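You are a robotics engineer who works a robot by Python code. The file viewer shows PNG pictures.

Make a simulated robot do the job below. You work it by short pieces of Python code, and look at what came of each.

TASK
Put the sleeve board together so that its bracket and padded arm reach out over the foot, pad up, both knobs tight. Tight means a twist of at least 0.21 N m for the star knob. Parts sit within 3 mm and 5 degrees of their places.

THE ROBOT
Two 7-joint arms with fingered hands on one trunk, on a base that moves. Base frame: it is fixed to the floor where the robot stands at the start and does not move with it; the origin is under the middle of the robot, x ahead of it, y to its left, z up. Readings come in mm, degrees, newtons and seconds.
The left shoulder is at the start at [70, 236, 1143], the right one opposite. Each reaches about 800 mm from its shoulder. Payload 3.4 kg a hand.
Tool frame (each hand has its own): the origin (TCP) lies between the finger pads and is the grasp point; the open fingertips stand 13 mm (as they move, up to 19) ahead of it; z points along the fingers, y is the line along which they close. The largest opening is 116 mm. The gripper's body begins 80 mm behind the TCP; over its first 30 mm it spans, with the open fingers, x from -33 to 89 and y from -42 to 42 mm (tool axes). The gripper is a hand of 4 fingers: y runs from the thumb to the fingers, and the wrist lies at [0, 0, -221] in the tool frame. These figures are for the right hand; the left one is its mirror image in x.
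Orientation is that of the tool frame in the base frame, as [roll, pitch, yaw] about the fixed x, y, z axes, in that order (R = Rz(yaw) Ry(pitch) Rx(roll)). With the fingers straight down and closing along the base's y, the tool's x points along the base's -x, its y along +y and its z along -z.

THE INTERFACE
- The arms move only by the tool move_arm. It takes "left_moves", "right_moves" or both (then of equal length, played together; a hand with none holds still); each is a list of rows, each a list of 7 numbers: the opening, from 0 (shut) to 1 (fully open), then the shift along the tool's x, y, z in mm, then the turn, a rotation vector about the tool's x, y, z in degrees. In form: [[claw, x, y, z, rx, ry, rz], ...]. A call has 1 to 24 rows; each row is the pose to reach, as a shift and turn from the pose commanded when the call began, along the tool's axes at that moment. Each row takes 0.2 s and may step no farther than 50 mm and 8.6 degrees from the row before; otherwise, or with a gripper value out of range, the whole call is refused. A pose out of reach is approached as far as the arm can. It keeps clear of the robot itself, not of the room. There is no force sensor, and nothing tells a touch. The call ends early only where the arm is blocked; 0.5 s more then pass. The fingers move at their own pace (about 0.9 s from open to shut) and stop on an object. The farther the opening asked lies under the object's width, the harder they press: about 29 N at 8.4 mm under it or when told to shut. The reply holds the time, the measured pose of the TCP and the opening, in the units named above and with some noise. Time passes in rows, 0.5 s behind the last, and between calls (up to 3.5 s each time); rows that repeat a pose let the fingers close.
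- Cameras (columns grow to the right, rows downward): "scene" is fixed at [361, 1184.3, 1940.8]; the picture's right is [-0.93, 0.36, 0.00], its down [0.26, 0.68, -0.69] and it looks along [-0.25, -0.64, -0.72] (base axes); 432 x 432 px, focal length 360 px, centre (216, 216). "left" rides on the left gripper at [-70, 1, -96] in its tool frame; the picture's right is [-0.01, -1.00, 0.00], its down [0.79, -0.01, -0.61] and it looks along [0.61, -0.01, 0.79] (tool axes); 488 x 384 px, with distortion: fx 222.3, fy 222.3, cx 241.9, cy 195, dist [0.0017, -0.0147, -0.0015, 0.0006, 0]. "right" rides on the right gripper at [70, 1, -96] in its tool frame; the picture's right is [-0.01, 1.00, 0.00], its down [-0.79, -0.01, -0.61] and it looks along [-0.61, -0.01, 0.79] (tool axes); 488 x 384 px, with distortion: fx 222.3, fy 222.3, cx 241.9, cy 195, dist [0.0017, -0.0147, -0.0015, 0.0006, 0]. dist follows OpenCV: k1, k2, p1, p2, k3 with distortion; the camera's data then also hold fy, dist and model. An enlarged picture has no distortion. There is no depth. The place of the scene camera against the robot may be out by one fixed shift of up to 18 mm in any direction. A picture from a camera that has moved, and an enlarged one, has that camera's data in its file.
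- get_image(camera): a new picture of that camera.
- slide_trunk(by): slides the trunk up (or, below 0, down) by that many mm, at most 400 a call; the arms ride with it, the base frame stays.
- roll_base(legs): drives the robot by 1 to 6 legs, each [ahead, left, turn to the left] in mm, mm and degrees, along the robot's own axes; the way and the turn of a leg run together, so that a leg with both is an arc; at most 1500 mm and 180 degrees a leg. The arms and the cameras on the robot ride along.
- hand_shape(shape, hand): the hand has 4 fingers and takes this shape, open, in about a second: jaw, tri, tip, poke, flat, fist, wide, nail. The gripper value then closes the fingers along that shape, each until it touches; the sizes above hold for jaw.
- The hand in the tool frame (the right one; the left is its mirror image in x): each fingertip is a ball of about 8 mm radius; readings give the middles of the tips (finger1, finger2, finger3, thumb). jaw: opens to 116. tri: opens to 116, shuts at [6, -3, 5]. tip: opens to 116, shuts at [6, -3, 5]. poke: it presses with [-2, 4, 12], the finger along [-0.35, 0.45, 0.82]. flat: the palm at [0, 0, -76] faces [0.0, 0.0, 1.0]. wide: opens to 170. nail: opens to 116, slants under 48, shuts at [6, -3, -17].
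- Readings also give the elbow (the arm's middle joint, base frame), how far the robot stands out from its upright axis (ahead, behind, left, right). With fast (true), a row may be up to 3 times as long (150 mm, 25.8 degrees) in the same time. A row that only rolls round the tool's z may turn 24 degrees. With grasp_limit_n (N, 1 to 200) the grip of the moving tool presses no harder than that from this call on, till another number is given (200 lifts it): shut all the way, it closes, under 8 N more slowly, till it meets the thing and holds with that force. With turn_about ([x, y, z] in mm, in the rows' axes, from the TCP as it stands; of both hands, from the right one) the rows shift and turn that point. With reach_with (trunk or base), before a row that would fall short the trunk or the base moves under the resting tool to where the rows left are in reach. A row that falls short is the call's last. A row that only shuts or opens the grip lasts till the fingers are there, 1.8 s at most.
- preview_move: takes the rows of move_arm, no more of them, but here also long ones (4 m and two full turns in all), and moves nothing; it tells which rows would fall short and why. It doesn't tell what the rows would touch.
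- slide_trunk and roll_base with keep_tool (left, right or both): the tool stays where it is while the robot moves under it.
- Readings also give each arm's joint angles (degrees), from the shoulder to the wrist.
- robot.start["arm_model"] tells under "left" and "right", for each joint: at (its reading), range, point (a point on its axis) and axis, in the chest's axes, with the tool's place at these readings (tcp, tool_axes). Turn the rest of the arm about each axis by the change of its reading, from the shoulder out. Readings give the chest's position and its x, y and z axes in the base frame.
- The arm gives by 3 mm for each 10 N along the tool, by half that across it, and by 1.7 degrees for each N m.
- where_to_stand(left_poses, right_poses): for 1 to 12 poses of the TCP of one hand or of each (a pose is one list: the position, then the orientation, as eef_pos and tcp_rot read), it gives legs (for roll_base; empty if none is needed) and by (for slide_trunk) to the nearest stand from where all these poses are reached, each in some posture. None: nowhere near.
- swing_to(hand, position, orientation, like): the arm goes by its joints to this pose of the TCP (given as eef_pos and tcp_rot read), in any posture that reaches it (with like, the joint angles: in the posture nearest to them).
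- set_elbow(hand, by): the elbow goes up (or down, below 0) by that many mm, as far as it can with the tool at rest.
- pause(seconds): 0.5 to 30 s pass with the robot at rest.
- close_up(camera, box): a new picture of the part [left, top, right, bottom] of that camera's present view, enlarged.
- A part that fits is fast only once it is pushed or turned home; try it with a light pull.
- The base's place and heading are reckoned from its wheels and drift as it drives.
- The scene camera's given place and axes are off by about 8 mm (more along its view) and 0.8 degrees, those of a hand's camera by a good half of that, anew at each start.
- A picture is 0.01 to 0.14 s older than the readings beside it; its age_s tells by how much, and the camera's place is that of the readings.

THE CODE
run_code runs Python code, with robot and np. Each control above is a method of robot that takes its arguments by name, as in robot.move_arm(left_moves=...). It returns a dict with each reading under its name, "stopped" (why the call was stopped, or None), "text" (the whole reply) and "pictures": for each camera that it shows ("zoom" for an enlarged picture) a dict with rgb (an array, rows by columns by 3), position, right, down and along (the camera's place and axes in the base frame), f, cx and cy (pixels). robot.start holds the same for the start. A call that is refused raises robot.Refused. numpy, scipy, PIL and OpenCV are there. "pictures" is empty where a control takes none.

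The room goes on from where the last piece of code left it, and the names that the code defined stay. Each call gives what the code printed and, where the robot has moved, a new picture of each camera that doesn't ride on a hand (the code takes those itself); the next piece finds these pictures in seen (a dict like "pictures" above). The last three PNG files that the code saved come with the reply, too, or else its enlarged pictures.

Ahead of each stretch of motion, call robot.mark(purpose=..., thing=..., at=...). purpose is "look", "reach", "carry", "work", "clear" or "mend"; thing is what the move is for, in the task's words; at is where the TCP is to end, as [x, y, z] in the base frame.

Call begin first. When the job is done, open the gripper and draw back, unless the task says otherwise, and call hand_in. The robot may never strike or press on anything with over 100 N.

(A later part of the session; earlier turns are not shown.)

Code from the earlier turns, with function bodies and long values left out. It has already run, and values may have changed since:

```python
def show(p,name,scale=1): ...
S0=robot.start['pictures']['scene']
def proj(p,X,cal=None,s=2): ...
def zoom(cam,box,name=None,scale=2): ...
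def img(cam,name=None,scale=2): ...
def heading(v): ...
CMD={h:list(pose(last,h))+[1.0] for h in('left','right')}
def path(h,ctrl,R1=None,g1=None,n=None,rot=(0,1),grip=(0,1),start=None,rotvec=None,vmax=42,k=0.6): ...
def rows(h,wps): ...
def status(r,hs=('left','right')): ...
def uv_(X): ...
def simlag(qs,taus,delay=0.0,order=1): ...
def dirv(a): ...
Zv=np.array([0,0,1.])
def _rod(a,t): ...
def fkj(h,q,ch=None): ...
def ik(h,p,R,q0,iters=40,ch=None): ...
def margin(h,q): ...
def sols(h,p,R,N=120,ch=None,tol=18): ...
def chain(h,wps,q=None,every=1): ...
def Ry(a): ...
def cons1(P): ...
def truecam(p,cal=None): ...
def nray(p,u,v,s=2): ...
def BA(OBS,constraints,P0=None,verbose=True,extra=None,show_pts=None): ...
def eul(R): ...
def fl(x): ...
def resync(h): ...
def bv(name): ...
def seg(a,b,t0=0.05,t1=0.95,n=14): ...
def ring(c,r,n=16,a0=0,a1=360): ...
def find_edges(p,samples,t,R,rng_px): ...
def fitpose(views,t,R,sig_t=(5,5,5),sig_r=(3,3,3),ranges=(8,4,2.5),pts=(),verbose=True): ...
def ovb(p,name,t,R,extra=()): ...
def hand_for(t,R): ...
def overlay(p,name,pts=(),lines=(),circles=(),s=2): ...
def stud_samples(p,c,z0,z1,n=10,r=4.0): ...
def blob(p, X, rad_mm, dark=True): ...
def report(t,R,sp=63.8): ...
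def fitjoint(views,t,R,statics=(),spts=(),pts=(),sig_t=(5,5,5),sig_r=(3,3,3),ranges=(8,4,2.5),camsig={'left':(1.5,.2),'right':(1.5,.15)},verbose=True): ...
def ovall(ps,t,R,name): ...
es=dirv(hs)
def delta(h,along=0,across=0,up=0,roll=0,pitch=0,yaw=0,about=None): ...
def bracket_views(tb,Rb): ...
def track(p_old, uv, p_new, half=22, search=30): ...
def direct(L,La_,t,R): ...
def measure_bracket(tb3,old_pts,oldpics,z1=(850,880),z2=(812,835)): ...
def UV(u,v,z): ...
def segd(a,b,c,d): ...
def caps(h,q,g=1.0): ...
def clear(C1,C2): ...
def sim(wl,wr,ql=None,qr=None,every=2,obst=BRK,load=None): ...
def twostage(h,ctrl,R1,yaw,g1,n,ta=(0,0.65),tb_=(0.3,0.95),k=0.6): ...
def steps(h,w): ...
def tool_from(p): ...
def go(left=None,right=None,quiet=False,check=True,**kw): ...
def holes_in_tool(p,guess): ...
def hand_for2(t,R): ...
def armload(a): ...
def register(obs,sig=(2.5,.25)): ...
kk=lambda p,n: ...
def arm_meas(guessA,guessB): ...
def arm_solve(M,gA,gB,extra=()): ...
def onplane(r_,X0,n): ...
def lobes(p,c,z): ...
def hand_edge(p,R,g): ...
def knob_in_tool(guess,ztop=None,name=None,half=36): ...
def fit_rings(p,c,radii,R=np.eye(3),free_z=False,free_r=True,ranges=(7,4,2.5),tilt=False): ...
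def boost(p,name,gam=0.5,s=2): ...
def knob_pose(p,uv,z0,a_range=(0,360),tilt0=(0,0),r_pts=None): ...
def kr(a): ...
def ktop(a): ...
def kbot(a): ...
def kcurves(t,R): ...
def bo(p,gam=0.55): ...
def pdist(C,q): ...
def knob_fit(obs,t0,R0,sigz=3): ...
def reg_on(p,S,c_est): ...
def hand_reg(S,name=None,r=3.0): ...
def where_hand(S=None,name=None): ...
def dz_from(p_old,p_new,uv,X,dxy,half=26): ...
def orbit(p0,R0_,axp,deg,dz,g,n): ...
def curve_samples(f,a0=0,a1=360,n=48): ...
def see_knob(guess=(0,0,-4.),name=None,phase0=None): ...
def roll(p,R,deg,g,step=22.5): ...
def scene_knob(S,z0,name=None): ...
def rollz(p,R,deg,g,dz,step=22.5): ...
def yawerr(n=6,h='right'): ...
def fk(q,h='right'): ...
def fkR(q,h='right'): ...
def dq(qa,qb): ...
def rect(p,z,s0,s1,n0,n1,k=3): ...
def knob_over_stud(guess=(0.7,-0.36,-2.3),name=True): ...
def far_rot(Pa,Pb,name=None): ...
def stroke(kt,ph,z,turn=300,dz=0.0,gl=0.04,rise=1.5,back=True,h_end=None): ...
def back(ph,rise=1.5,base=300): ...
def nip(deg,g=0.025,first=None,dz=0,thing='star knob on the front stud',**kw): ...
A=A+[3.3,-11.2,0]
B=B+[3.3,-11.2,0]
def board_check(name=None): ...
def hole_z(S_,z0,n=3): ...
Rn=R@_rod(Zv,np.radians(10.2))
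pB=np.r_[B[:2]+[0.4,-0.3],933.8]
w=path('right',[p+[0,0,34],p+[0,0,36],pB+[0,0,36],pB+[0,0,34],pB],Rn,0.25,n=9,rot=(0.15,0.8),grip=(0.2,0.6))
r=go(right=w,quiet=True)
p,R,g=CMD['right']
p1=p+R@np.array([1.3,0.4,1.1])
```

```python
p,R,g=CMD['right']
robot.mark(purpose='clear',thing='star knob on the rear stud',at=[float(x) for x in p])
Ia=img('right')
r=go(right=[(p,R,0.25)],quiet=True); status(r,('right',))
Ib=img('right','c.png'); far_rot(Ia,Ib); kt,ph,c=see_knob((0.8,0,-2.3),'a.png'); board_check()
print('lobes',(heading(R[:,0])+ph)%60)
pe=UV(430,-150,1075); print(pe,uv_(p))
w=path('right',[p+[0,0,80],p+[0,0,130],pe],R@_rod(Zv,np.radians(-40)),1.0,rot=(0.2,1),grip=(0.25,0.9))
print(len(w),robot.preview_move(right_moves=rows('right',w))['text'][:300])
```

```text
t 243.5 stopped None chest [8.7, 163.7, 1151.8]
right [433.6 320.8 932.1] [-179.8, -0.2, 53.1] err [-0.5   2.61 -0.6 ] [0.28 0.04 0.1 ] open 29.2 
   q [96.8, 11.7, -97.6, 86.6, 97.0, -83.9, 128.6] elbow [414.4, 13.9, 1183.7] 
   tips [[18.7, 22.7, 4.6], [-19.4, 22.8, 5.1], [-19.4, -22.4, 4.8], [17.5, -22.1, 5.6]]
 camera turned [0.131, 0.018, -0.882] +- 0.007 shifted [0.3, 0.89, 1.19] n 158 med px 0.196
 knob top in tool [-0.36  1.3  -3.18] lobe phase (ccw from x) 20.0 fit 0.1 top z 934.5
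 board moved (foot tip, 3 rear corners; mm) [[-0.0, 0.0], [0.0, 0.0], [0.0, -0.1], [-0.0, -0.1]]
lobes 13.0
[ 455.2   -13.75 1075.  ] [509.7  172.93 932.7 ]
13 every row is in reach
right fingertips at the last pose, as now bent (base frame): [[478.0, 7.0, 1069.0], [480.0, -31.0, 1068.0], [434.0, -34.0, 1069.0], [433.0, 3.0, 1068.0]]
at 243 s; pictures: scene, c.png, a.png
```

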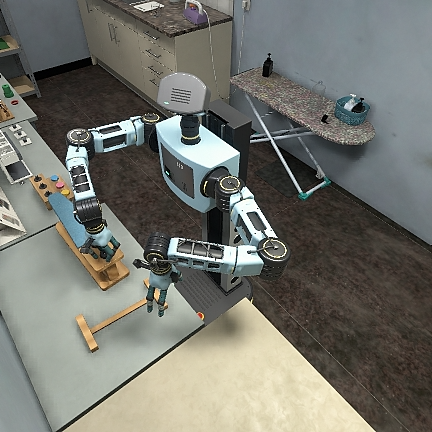

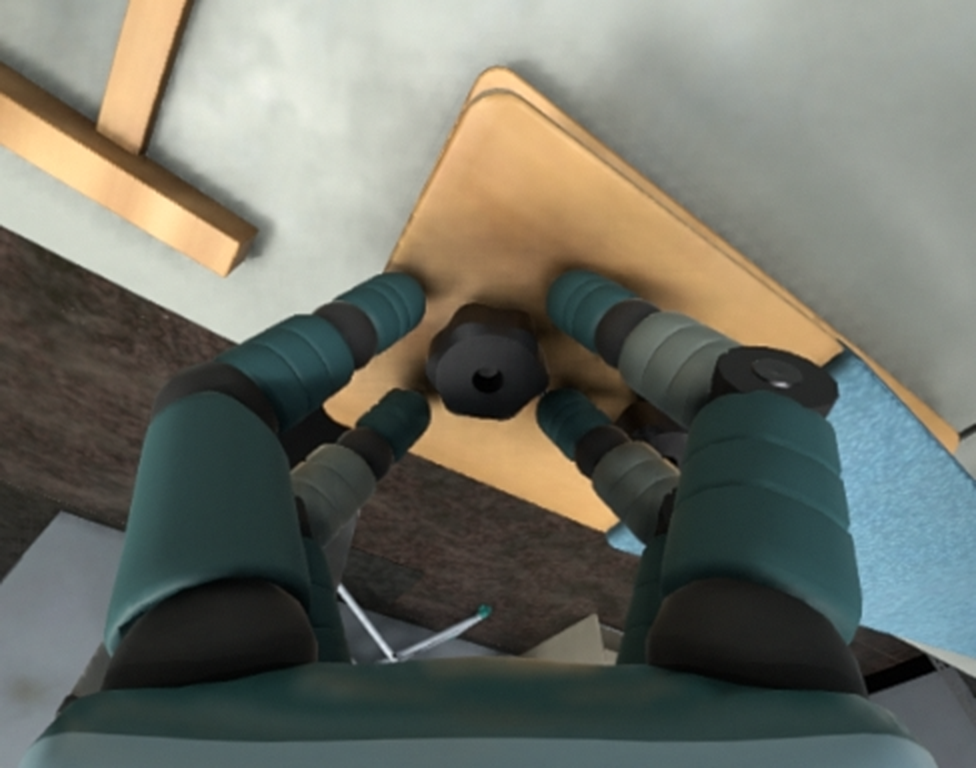

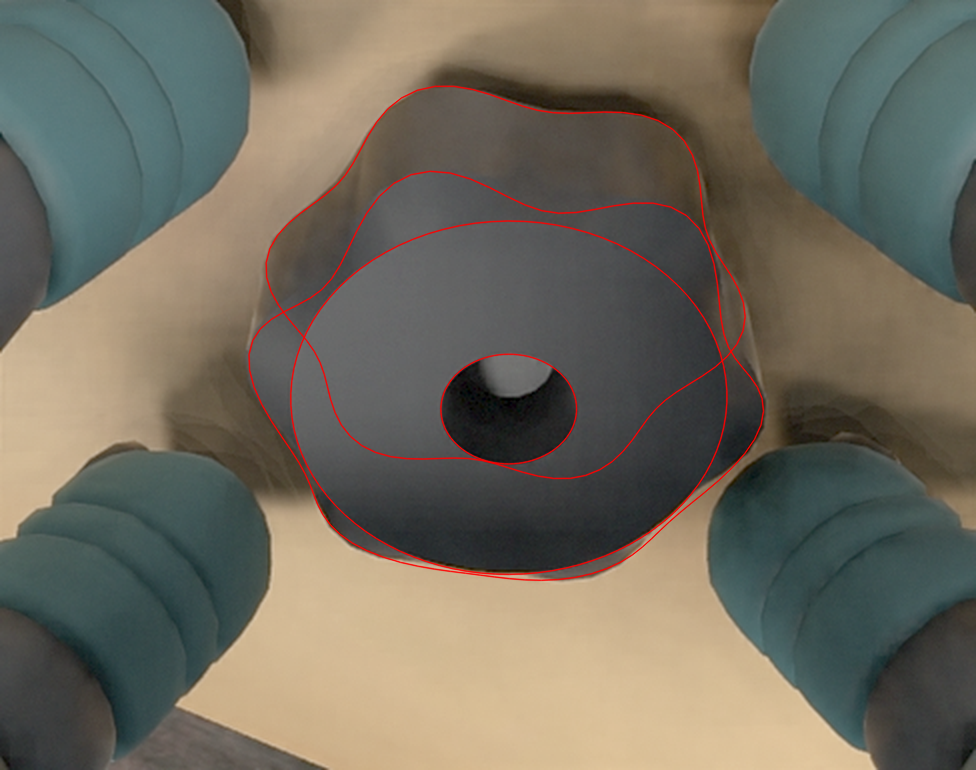

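```python
pe=UV(420,60,1060)
w=path('right',[p+[0,0,70],p+[0,0,115],pe],R@_rod(Zv,np.radians(-35)),1.0,rot=(0.2,1),grip=(0.25,0.9))
robot.mark(purpose='clear',thing='sleeve board',at=[float(x) for x in pe])
r=go(right=w,quiet=True,grasp_limit_n=200); status(r)
board_check()
c=proj(S0,B+es*110+[0,0,-50],s=1); Zf_=zoom('scene',[c[0]-75,c[1]-70,c[0]+75,c[1]+80],'a.png')
c=proj(S0,(A+B)/2+[0,0,-50],s=1); Zg_=zoom('scene',[c[0]-30,c[1]-30,c[0]+30,c[1]+30],'b.png')
_=img('right','c.png')
print(hole_z(B,935.1,1),hole_z(A,935.1,1)); show(Zf_,'a.png',2)
```

```text
t 245.4 stopped None chest [8.1, 162.0, 1150.8]
left [280.  570.7 970.3] [-180.0, 0.2, 137.1] err [-1.31 -0.32  0.3 ] [-0.14 -0.15  0.25] open 114.6 
   q [86.5, 79.3, -78.4, 123.9, 94.0, -96.8, 74.2] elbow [-2.7, 682.8, 1153.3] 
   tips [[-19.1, 65.8, 4.8], [18.7, 65.5, 4.1], [18.8, -65.9, 4.5], [-19.0, -66.0, 4.0]]
right [ 382.5  184.2 1057.6] [-179.8, -0.4, 88.0] err [-0.02  0.68 -2.4 ] [0.41 0.19 0.  ] open 115.9 
   q [106.0, 38.6, -82.2, 117.4, 109.5, -99.2, 101.0] elbow [403.2, -116.6, 1220.3] 
   tips [[18.0, 65.9, 5.2], [-19.0, 66.4, 6.3], [-18.8, -65.6, 4.9], [18.2, -66.5, 5.0]]
 board moved (foot tip, 3 rear corners; mm) [[-0.0, 0.0], [0.0, 0.0], [-0.2, -0.1], [0.1, 0.0]]
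[[934.95   0.03   0.26]] [[934.99   0.     0.26]]
at 245 s; pictures: scene, b.png, c.png, a.png
```

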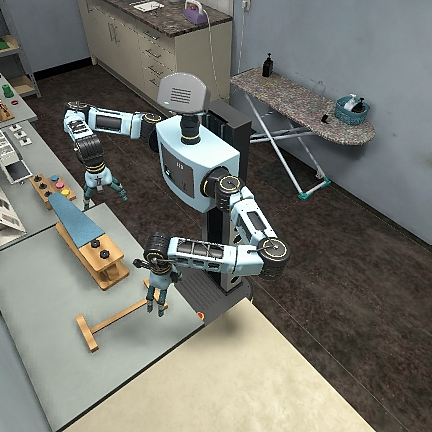

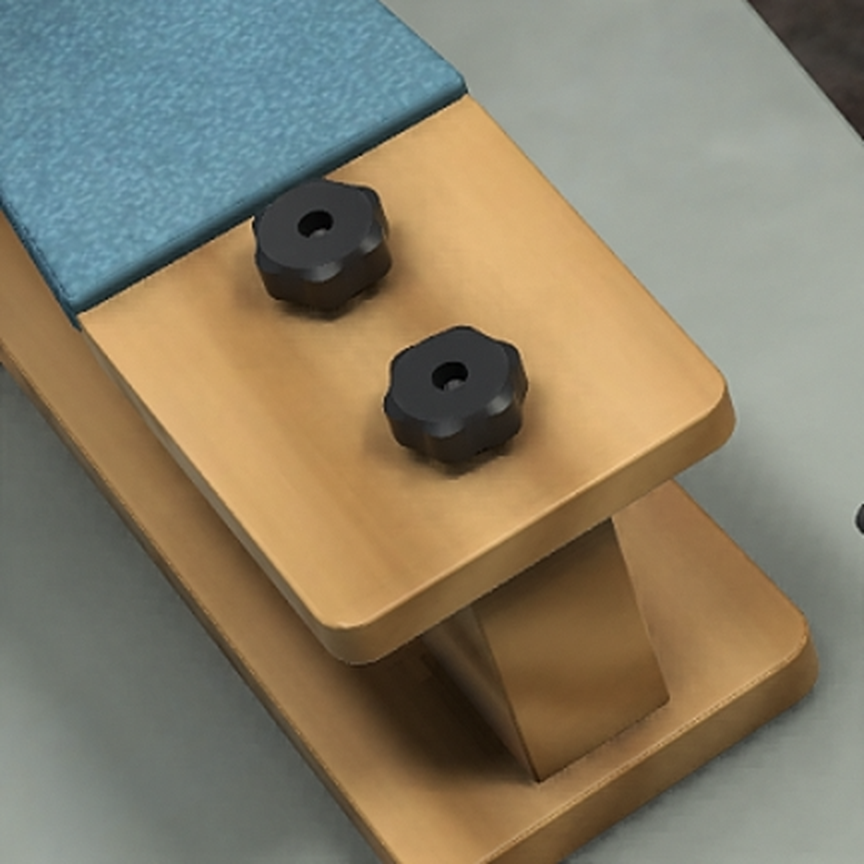

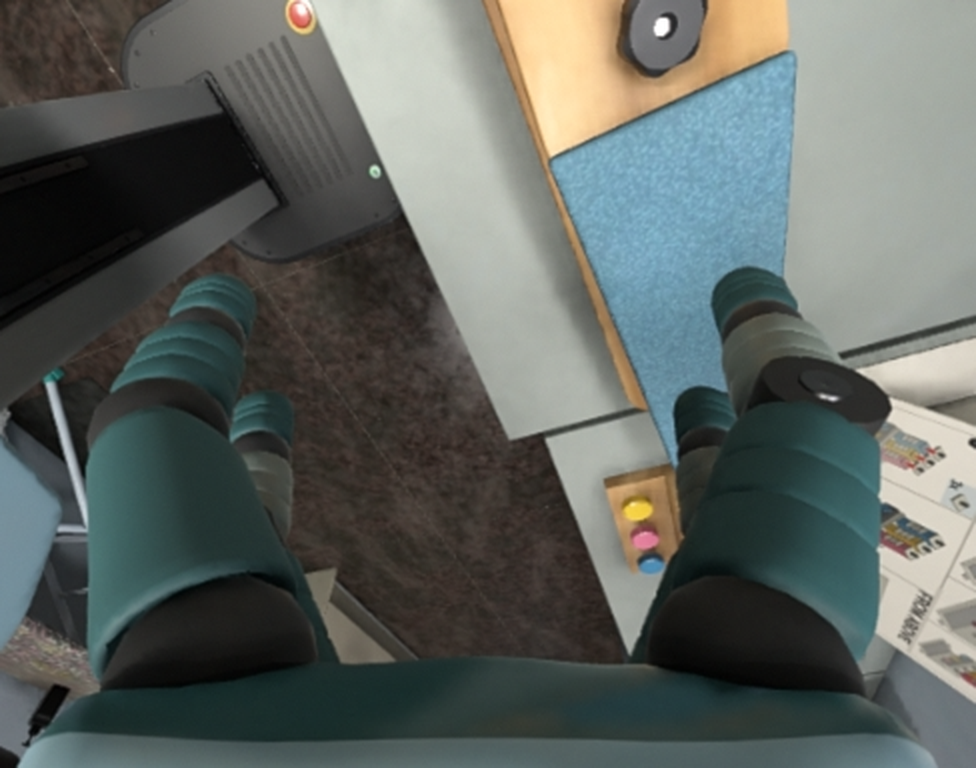

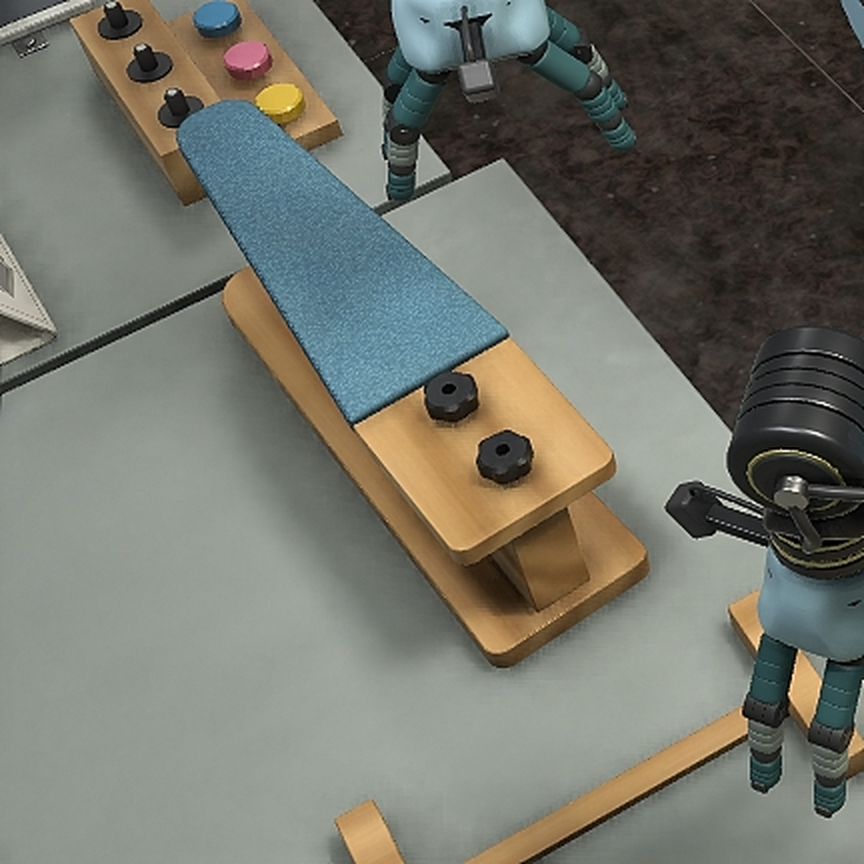

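Request:
hand_in()

```text
Handed in.
```

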